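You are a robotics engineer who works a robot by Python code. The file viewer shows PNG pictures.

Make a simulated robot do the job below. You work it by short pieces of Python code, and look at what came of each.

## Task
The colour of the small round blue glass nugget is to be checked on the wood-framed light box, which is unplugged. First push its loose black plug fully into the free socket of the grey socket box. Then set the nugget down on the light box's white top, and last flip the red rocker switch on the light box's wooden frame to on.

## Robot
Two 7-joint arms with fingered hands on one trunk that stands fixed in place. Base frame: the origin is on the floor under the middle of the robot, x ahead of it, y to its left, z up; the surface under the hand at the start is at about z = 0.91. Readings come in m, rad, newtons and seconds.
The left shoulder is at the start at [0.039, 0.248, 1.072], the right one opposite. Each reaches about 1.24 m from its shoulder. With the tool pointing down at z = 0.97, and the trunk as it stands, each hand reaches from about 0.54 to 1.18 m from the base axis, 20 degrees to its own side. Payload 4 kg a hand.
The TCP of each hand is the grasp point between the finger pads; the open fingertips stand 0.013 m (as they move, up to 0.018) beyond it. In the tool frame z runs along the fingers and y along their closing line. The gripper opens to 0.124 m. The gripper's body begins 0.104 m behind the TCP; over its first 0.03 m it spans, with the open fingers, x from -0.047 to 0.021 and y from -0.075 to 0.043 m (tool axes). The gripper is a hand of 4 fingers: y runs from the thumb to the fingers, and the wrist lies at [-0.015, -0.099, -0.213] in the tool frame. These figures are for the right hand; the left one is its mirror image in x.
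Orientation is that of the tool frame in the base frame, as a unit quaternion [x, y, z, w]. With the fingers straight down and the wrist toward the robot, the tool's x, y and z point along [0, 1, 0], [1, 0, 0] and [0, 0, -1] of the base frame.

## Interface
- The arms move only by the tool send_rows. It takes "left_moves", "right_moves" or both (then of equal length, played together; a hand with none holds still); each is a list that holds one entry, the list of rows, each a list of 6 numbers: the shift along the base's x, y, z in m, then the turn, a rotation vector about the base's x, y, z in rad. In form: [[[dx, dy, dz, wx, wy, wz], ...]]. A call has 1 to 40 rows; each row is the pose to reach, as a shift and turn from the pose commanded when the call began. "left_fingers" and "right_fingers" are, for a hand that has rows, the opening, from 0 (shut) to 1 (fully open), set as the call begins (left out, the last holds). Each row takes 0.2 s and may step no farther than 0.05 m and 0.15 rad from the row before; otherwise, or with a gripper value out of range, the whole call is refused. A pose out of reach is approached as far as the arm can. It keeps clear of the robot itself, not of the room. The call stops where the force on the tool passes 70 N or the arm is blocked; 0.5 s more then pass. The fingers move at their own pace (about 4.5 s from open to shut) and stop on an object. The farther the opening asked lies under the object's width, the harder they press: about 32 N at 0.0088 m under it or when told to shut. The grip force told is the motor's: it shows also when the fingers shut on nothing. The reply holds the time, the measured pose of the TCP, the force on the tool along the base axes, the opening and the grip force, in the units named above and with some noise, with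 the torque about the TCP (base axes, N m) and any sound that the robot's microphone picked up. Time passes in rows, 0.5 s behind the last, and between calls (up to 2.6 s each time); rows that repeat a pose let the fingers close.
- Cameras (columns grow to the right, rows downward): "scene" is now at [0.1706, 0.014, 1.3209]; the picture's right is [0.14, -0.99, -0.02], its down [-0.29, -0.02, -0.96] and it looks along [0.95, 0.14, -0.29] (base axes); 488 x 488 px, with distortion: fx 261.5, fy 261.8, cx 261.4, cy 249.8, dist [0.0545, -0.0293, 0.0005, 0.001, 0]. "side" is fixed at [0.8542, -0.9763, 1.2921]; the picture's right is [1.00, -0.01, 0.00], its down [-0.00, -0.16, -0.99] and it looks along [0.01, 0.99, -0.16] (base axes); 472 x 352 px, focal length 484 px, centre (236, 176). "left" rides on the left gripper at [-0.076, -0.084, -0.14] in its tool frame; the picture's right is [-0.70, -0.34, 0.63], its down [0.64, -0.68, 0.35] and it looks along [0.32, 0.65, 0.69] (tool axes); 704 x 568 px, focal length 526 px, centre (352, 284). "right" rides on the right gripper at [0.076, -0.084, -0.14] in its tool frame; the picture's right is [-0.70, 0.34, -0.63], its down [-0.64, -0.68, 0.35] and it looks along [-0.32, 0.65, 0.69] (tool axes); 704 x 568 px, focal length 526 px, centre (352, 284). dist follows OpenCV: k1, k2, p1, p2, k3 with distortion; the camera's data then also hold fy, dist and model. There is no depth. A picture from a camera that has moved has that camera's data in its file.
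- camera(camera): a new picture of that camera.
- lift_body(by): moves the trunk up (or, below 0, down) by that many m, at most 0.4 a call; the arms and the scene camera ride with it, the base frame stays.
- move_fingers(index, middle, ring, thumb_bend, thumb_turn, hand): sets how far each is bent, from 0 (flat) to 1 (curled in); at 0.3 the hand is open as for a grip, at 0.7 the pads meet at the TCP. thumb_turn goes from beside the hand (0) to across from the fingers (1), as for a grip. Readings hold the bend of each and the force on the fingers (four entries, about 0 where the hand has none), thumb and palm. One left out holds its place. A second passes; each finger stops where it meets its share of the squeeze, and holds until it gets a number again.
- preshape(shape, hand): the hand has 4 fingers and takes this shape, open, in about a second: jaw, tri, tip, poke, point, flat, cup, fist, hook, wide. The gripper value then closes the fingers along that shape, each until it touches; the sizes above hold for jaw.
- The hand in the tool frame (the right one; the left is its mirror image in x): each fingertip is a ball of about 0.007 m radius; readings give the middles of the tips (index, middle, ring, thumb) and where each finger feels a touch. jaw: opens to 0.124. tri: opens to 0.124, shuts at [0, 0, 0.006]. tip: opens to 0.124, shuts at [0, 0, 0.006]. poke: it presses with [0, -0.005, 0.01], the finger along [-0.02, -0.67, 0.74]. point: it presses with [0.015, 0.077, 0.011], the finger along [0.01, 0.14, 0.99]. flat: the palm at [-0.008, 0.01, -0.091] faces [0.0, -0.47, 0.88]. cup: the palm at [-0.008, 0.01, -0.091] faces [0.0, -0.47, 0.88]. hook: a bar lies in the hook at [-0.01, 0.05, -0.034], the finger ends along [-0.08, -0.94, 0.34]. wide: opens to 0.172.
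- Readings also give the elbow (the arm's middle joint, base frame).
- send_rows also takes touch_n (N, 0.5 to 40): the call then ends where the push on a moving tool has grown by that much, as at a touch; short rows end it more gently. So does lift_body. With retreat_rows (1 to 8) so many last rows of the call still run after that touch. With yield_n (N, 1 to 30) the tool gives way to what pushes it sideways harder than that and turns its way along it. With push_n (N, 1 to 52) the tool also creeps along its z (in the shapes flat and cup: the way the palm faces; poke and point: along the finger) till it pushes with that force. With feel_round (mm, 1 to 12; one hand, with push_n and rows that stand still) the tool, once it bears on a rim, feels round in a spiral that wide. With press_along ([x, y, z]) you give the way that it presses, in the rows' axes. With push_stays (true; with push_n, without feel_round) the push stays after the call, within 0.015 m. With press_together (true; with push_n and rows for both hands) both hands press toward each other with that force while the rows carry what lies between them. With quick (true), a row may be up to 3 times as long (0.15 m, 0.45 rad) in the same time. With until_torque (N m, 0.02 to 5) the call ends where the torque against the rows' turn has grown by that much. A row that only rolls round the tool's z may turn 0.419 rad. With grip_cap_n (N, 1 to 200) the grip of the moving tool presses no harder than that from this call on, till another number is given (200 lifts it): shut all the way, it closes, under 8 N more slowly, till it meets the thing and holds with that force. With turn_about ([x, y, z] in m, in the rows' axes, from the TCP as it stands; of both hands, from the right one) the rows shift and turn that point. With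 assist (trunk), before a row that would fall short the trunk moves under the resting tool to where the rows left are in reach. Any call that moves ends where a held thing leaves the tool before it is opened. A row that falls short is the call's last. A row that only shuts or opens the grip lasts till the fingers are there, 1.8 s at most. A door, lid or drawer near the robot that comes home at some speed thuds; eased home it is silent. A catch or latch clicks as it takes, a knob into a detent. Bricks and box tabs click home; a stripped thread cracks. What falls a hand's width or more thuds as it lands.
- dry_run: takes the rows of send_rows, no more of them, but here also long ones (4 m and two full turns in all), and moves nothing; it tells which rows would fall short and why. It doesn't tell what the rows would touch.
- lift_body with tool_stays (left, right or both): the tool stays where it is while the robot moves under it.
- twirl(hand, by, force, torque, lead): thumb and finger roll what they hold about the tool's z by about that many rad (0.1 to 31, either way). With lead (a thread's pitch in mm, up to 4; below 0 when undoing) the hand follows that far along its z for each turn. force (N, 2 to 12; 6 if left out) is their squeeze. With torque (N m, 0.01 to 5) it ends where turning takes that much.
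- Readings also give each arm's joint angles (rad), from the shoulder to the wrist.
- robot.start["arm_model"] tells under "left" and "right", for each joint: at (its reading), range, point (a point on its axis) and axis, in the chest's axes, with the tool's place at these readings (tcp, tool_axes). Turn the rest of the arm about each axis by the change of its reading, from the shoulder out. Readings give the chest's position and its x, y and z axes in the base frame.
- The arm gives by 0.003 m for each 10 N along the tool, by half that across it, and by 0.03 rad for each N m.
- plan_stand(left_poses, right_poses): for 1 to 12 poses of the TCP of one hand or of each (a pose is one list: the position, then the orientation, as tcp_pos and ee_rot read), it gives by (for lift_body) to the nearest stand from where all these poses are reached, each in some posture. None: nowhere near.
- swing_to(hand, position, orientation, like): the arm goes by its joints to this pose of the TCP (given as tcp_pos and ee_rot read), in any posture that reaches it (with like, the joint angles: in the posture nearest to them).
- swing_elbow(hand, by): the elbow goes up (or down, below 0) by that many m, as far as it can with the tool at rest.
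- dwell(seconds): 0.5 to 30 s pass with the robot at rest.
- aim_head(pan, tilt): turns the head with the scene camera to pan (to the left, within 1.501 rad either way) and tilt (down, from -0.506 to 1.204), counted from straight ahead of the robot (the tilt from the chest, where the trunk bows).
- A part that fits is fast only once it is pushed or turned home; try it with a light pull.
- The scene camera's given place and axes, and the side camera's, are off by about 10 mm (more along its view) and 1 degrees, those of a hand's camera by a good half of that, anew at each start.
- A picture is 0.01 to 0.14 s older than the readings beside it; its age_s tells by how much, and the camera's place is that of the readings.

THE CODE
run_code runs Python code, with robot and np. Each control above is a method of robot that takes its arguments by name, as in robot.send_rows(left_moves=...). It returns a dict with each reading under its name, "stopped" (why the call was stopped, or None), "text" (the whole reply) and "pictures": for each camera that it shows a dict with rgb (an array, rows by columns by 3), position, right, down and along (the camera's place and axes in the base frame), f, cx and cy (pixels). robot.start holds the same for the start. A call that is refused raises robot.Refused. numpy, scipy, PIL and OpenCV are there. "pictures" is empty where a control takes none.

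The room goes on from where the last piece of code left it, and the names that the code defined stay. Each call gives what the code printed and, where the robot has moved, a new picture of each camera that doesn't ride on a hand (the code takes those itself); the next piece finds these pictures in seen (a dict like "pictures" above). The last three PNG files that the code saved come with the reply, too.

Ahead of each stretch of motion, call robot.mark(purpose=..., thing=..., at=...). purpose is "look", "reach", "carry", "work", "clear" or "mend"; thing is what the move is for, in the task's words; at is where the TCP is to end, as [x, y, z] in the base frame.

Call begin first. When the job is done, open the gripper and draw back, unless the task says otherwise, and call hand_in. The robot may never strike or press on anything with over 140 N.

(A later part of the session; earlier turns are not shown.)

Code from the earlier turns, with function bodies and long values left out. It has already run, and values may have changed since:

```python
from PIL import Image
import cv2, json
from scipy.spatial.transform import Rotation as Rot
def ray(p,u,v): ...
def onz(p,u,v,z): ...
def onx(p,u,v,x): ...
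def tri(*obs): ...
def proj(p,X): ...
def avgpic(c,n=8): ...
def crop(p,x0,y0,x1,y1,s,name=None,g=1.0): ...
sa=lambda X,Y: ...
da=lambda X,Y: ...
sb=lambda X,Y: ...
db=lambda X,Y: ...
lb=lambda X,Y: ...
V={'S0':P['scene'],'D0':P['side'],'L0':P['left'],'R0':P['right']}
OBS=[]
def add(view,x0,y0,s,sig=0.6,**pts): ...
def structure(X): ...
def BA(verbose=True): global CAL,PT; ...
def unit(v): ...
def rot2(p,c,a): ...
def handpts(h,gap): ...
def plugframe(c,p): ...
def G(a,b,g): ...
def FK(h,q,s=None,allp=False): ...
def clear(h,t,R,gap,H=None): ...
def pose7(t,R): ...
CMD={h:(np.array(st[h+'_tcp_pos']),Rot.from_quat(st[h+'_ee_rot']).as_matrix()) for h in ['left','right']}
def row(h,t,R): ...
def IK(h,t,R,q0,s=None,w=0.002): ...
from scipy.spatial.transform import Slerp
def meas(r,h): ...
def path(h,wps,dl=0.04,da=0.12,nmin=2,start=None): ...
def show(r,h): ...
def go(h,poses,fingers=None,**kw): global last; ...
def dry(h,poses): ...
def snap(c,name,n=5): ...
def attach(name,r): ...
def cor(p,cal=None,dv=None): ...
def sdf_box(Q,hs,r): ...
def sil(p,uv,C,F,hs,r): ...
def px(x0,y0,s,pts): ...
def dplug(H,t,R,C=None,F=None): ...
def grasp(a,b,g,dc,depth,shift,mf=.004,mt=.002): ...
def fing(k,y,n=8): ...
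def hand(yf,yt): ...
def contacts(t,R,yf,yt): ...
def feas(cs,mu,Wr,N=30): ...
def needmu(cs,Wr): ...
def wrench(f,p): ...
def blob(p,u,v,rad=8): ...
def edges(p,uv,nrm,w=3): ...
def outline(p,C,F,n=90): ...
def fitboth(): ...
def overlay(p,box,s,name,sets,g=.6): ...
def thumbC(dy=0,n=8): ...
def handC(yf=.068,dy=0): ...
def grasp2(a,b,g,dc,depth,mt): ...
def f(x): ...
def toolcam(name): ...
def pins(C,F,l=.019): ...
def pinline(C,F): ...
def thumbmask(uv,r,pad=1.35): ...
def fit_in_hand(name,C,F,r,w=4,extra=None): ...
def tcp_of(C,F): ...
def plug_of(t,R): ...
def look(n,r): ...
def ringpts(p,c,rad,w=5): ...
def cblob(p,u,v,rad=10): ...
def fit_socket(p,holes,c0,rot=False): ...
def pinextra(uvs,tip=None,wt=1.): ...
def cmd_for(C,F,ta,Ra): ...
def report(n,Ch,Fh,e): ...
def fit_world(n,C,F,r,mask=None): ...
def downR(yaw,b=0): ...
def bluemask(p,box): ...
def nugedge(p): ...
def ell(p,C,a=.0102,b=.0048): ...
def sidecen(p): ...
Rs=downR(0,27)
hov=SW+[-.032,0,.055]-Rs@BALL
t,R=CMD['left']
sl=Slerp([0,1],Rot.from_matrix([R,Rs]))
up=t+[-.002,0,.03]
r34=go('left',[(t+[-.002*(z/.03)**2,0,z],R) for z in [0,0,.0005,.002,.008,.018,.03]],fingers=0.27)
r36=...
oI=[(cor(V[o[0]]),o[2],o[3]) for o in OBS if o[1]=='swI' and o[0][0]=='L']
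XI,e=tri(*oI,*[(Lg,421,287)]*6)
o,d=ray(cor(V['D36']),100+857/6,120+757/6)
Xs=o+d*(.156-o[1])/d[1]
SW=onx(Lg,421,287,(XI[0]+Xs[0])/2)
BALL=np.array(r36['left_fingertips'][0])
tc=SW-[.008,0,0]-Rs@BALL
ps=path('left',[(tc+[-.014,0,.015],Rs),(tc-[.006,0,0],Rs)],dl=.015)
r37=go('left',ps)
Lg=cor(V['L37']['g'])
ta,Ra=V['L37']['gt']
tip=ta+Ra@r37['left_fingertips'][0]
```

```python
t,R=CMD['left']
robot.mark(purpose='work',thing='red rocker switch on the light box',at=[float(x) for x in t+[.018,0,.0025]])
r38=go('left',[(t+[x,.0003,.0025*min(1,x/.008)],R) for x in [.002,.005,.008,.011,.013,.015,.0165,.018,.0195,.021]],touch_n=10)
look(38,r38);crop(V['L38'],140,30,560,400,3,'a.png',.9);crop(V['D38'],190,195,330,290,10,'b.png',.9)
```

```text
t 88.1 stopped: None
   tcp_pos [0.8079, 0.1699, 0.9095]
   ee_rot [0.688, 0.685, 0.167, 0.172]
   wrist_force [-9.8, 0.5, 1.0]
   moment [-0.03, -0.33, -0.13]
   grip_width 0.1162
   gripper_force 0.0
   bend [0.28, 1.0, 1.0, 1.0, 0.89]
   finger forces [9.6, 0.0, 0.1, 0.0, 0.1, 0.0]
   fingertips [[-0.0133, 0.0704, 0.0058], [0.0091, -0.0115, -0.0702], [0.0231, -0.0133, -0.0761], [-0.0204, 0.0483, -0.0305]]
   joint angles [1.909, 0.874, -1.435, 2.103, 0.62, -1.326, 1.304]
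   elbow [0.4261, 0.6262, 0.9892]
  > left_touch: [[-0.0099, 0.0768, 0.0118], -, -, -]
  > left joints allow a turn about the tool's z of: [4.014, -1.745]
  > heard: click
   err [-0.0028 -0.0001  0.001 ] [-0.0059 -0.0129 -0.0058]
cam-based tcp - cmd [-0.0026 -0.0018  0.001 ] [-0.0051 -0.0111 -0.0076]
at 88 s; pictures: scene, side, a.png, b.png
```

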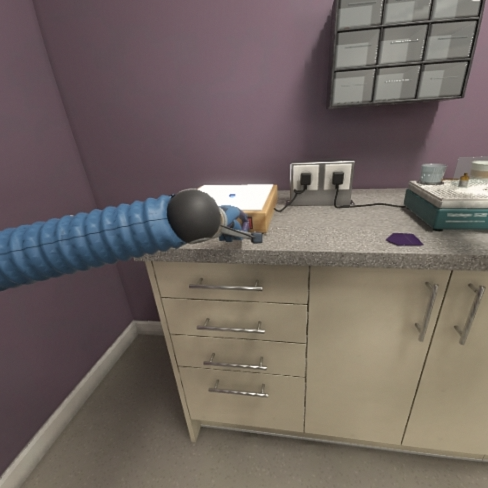

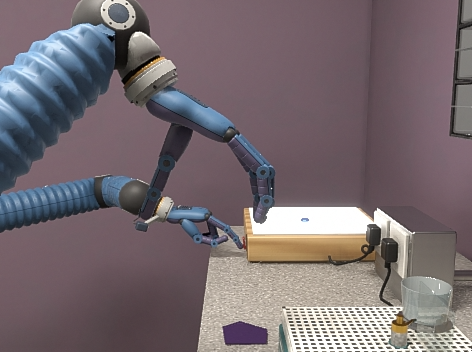

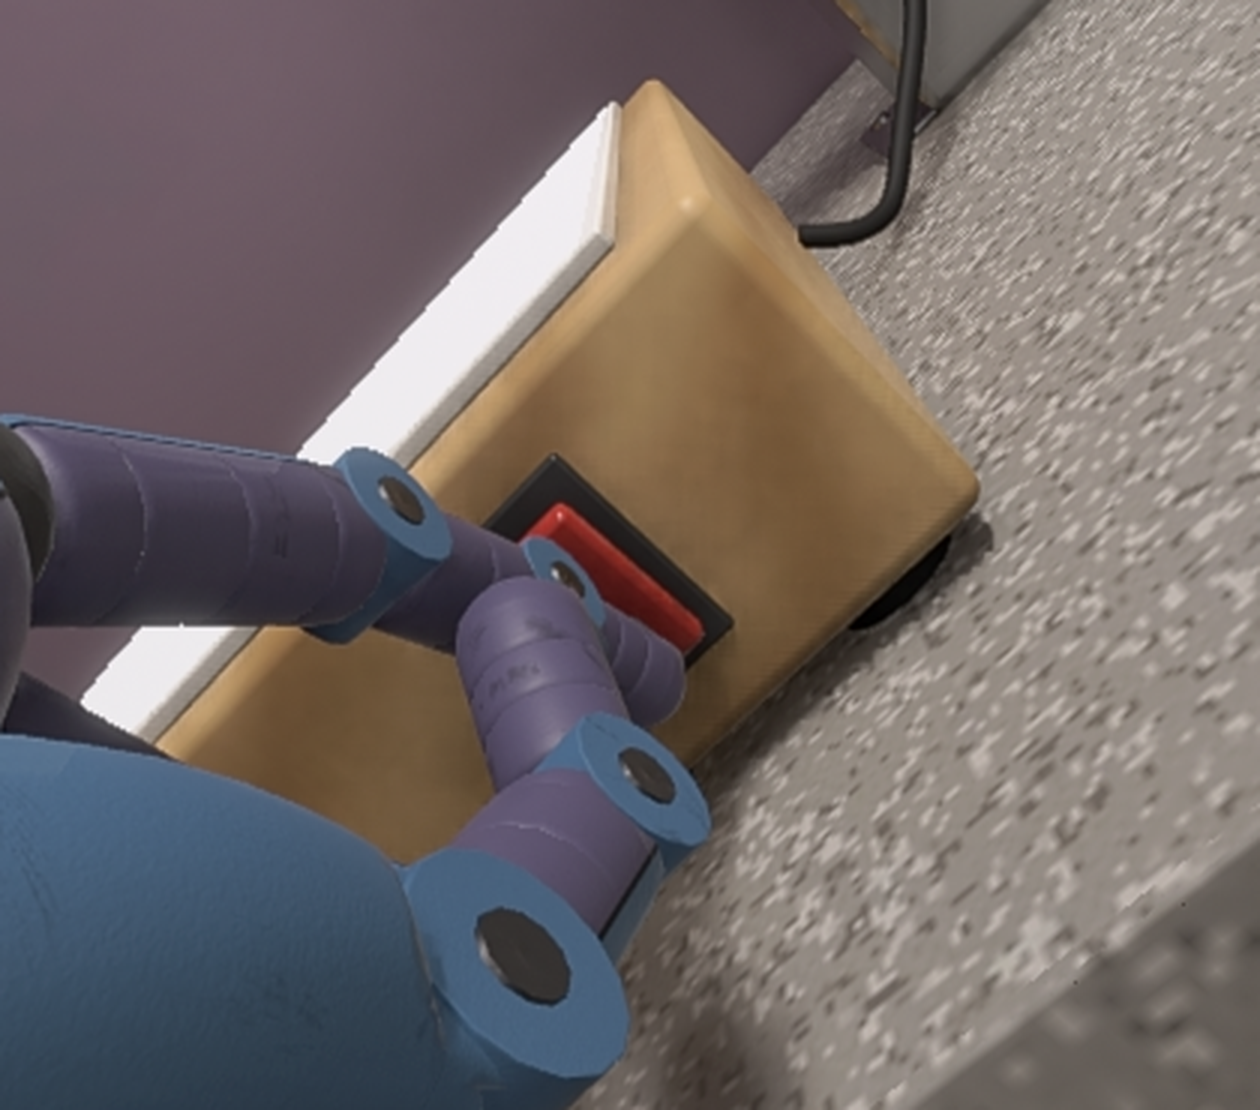

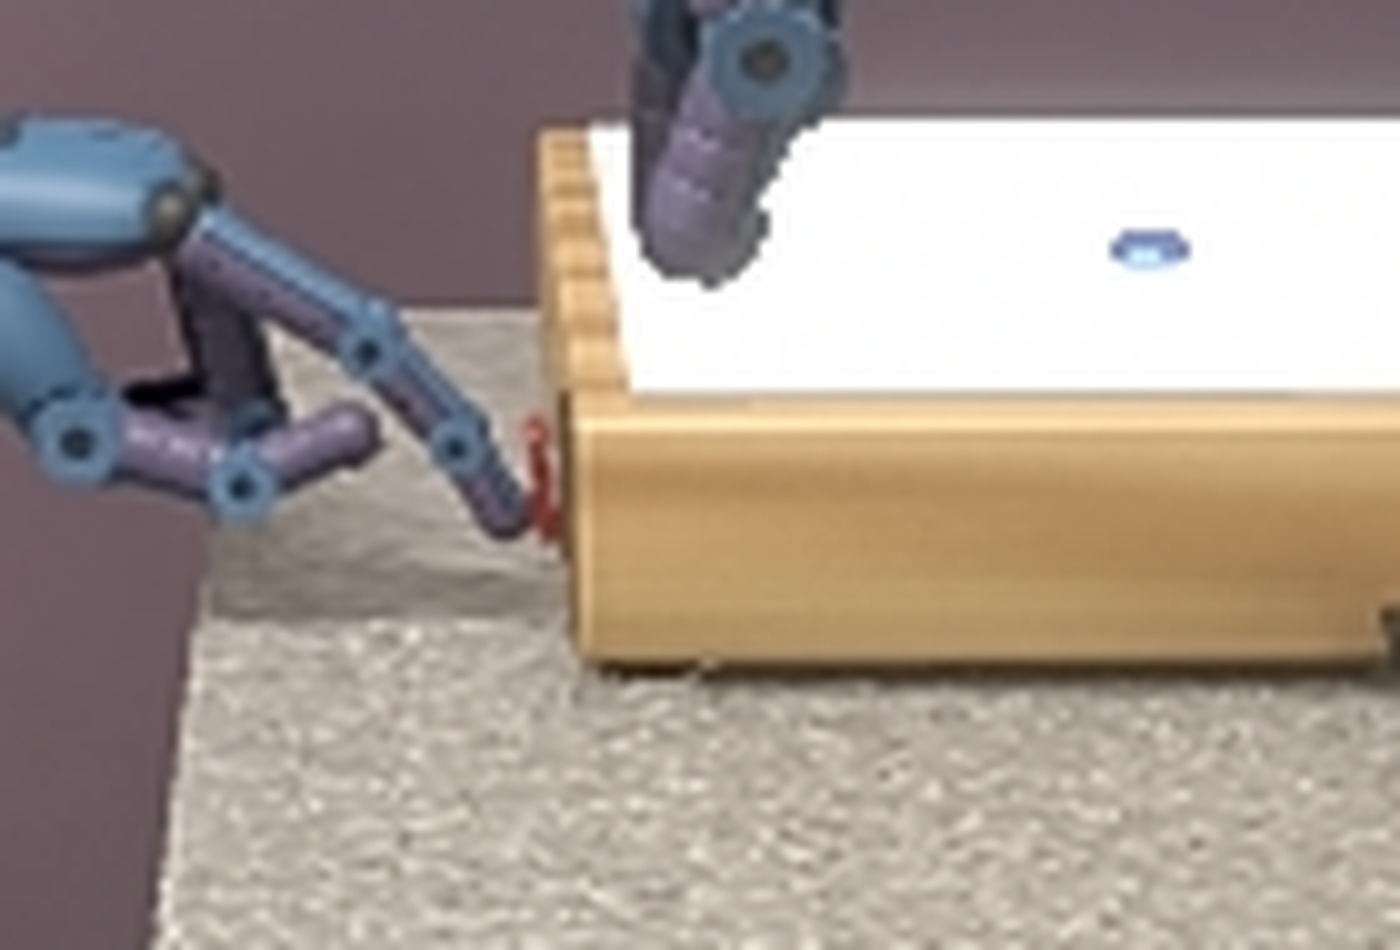

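```python
t,R=CMD['left'];end=np.array([.70,.21,1.06])
robot.mark(purpose='clear',thing='red rocker switch on the light box',at=[float(x) for x in end])
ps=path('left',[(t+[-.035,0,.004],R),(end,R)],dl=.03);dry('left',ps)
r39=go('left',ps)
r40=robot.preshape(shape='jaw',hand='left');show(r40,'left')
look(40,r40);snap('scene','S40')
crop(V['L40'],0,0,704,568,2,'a.png',.9)
Image.fromarray(np.vstack([np.array(crop(V[k],210,195,472,352,4,None,.9)) for k in['D0','D40']])).save('b.png')
Image.fromarray(np.vstack([np.array(crop(V[k],150,140,488,265,4,None,.9)) for k in['S1','S40']])).save('c.png')
a,b=[V[k]['rgb'][222:247,364:384].astype(float) for k in['D17','D40']]
print(cv2.phaseCorrelate(a.mean(2),b.mean(2)))
```

```text
9 every row is in reach
t 90.3 stopped: None
   tcp_pos [0.6991, 0.21, 1.0599]
   ee_rot [0.687, 0.688, 0.165, 0.167]
   wrist_force [0.9, 0.9, 0.5]
   moment [-0.01, -0.04, -0.04]
   grip_width 0.1162
   gripper_force 0.0
   bend [0.25, 1.0, 1.0, 1.0, 0.89]
   finger forces [0.0, 0.1, 0.0, 0.0, 0.0, 0.0]
   fingertips [[-0.0148, 0.0773, 0.0042], [0.0091, -0.0115, -0.0702], [0.0231, -0.0133, -0.0761], [-0.0204, 0.0483, -0.0305]]
   joint angles [2.112, 0.986, -1.285, 2.234, 0.939, -1.492, 1.208]
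   elbow [0.3698, 0.6646, 1.0558]
  > left joints allow a turn about the tool's z of: [4.189, -1.745]
   err [-0.0009  0.     -0.0001] [-0.0031 -0.0026  0.0007]
t 91.2 stopped: None
   tcp_pos [0.6997, 0.2105, 1.061]
   ee_rot [0.687, 0.687, 0.165, 0.167]
   wrist_force [0.4, 0.3, 0.4]
   moment [0.01, 0.0, 0.01]
   grip_width 0.1117
   gripper_force 0.1
   bend [0.3, 0.37, 0.34, 0.34, 0.98]
   finger forces [0.2, 0.0, 0.1, 0.0, 0.0, 0.1]
   fingertips [[-0.0079, 0.0696, 0.0046], [0.0094, 0.0578, 0.0046], [0.0261, 0.0638, 0.0015], [-0.0012, -0.061, 0.0037]]
   joint angles [2.112, 0.986, -1.286, 2.234, 0.937, -1.492, 1.21]
   elbow [0.3695, 0.6614, 1.0543]
cam-based tcp - cmd [-0.0018  0.0007 -0.0008] [-0.0049 -0.0013 -0.001 ]
((0.5551193529964191, 0.7020266708552594), 0.733214448145132)
at 91 s; pictures: scene, side, a.png, b.png, c.png
```

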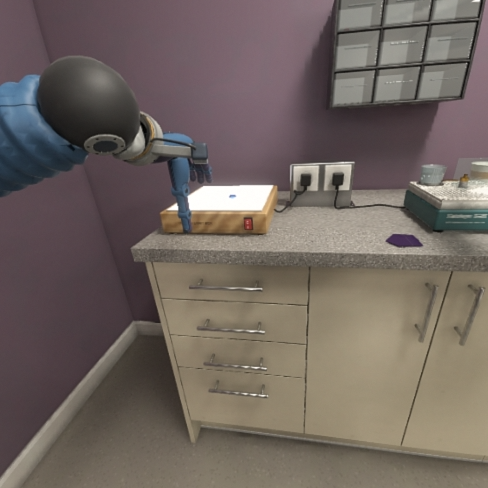

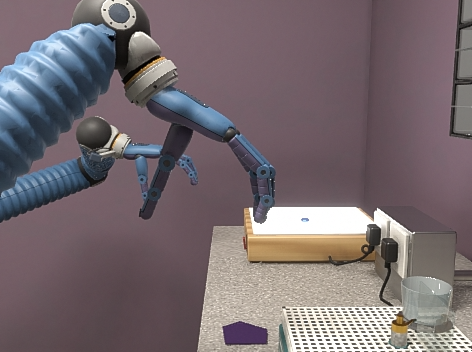

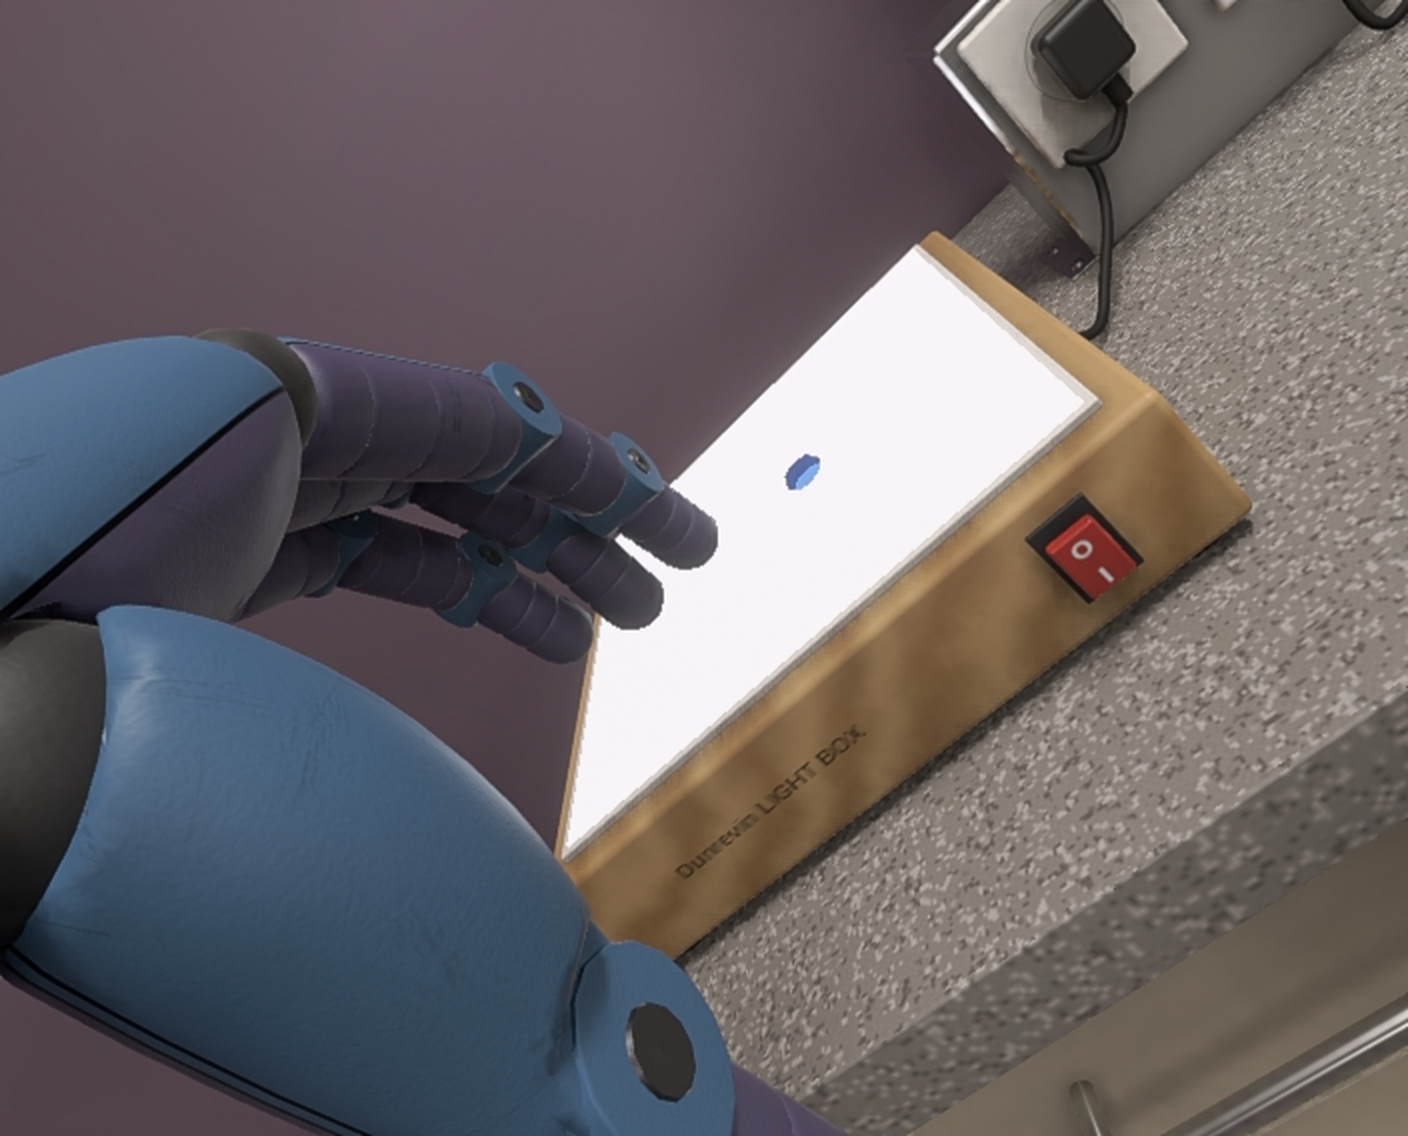

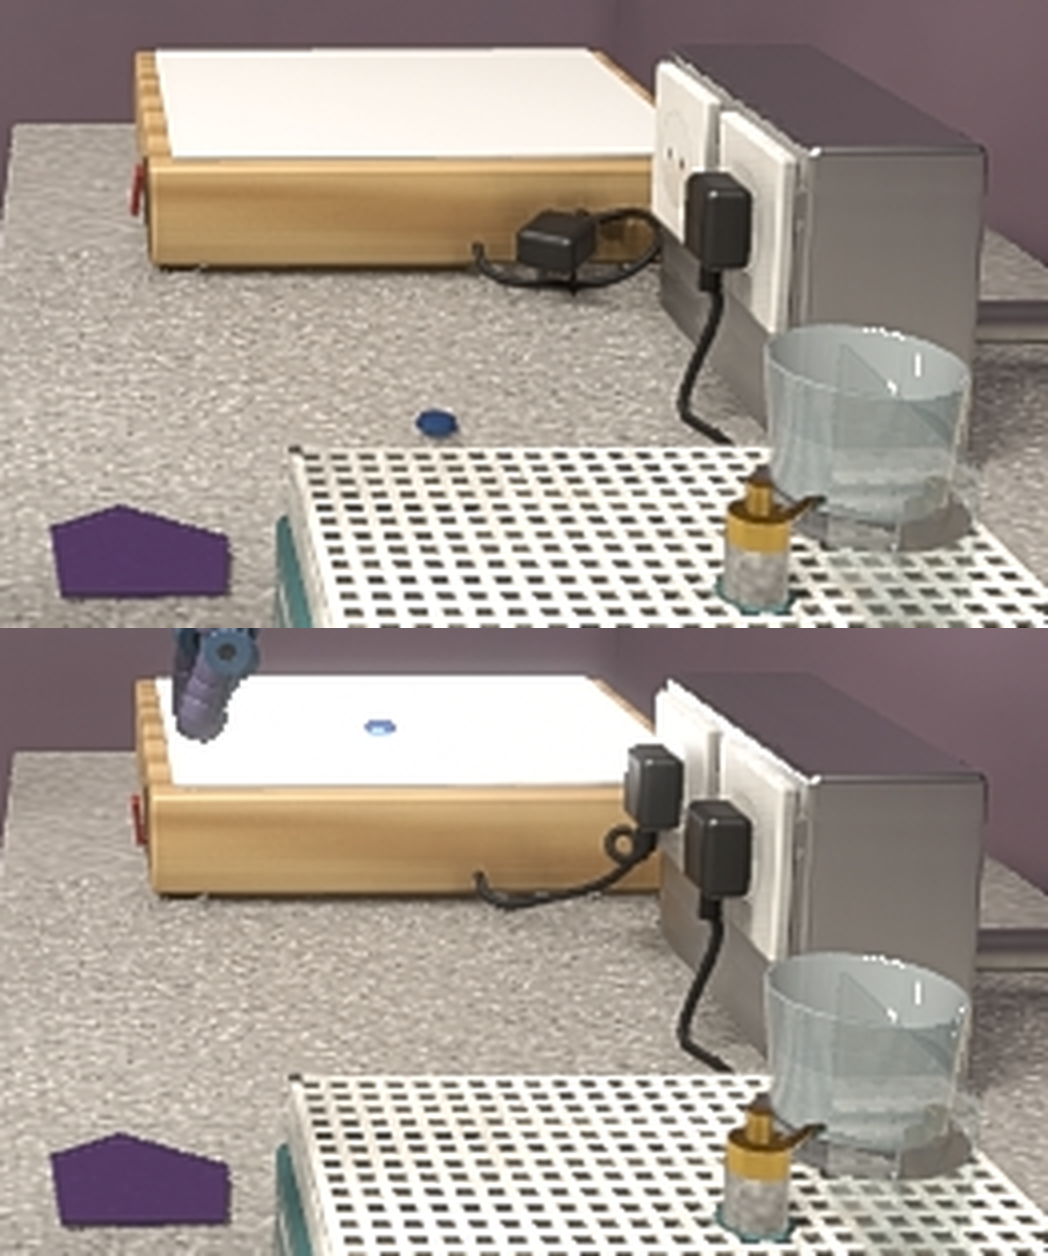

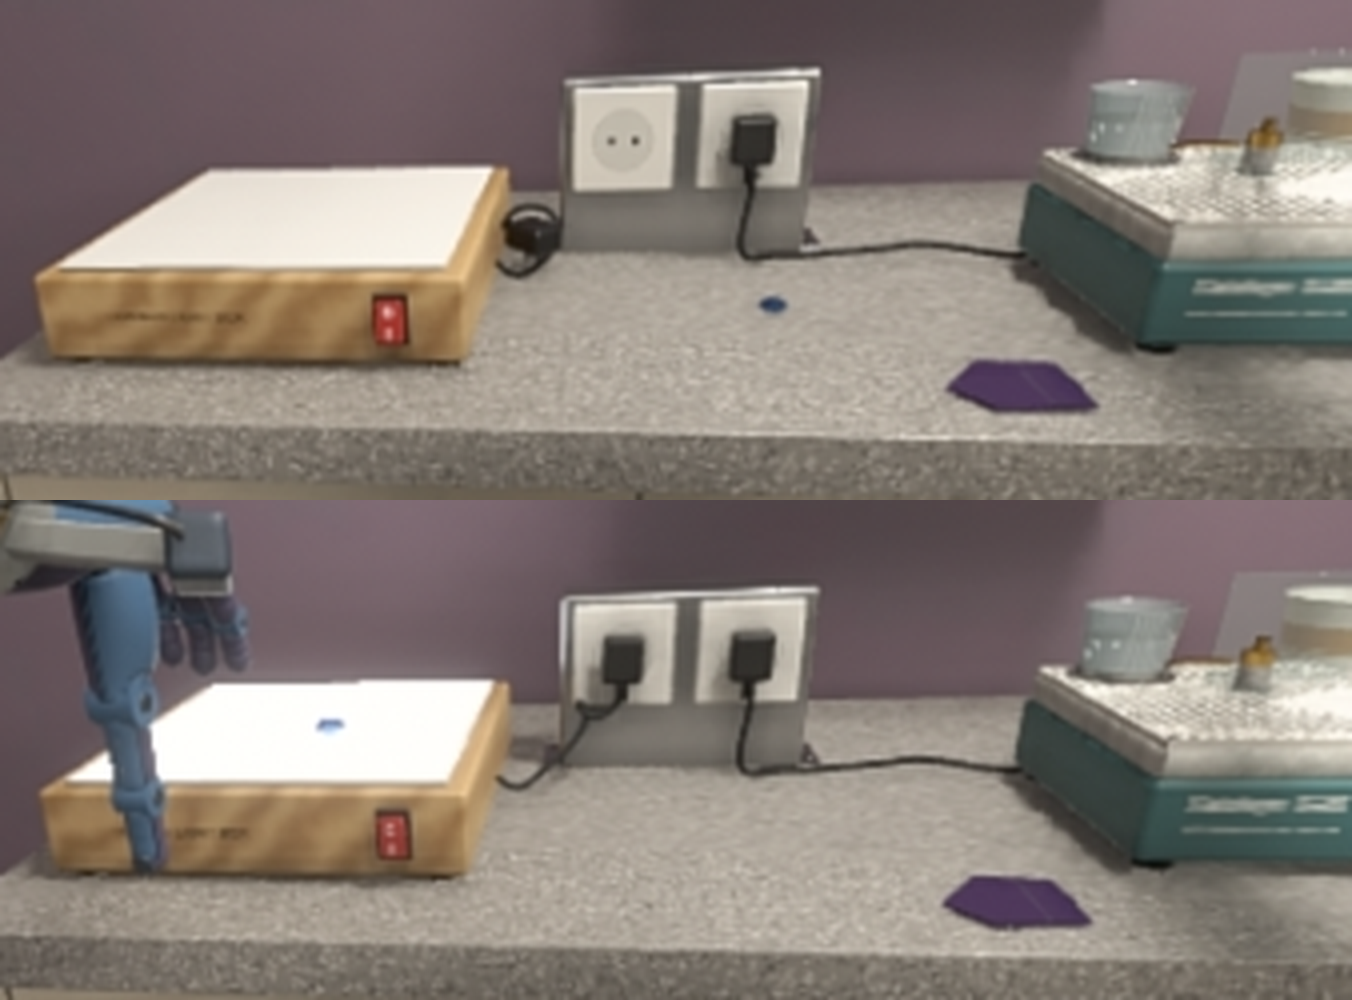

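Request:
hand_in()

```text
Handed in.
```

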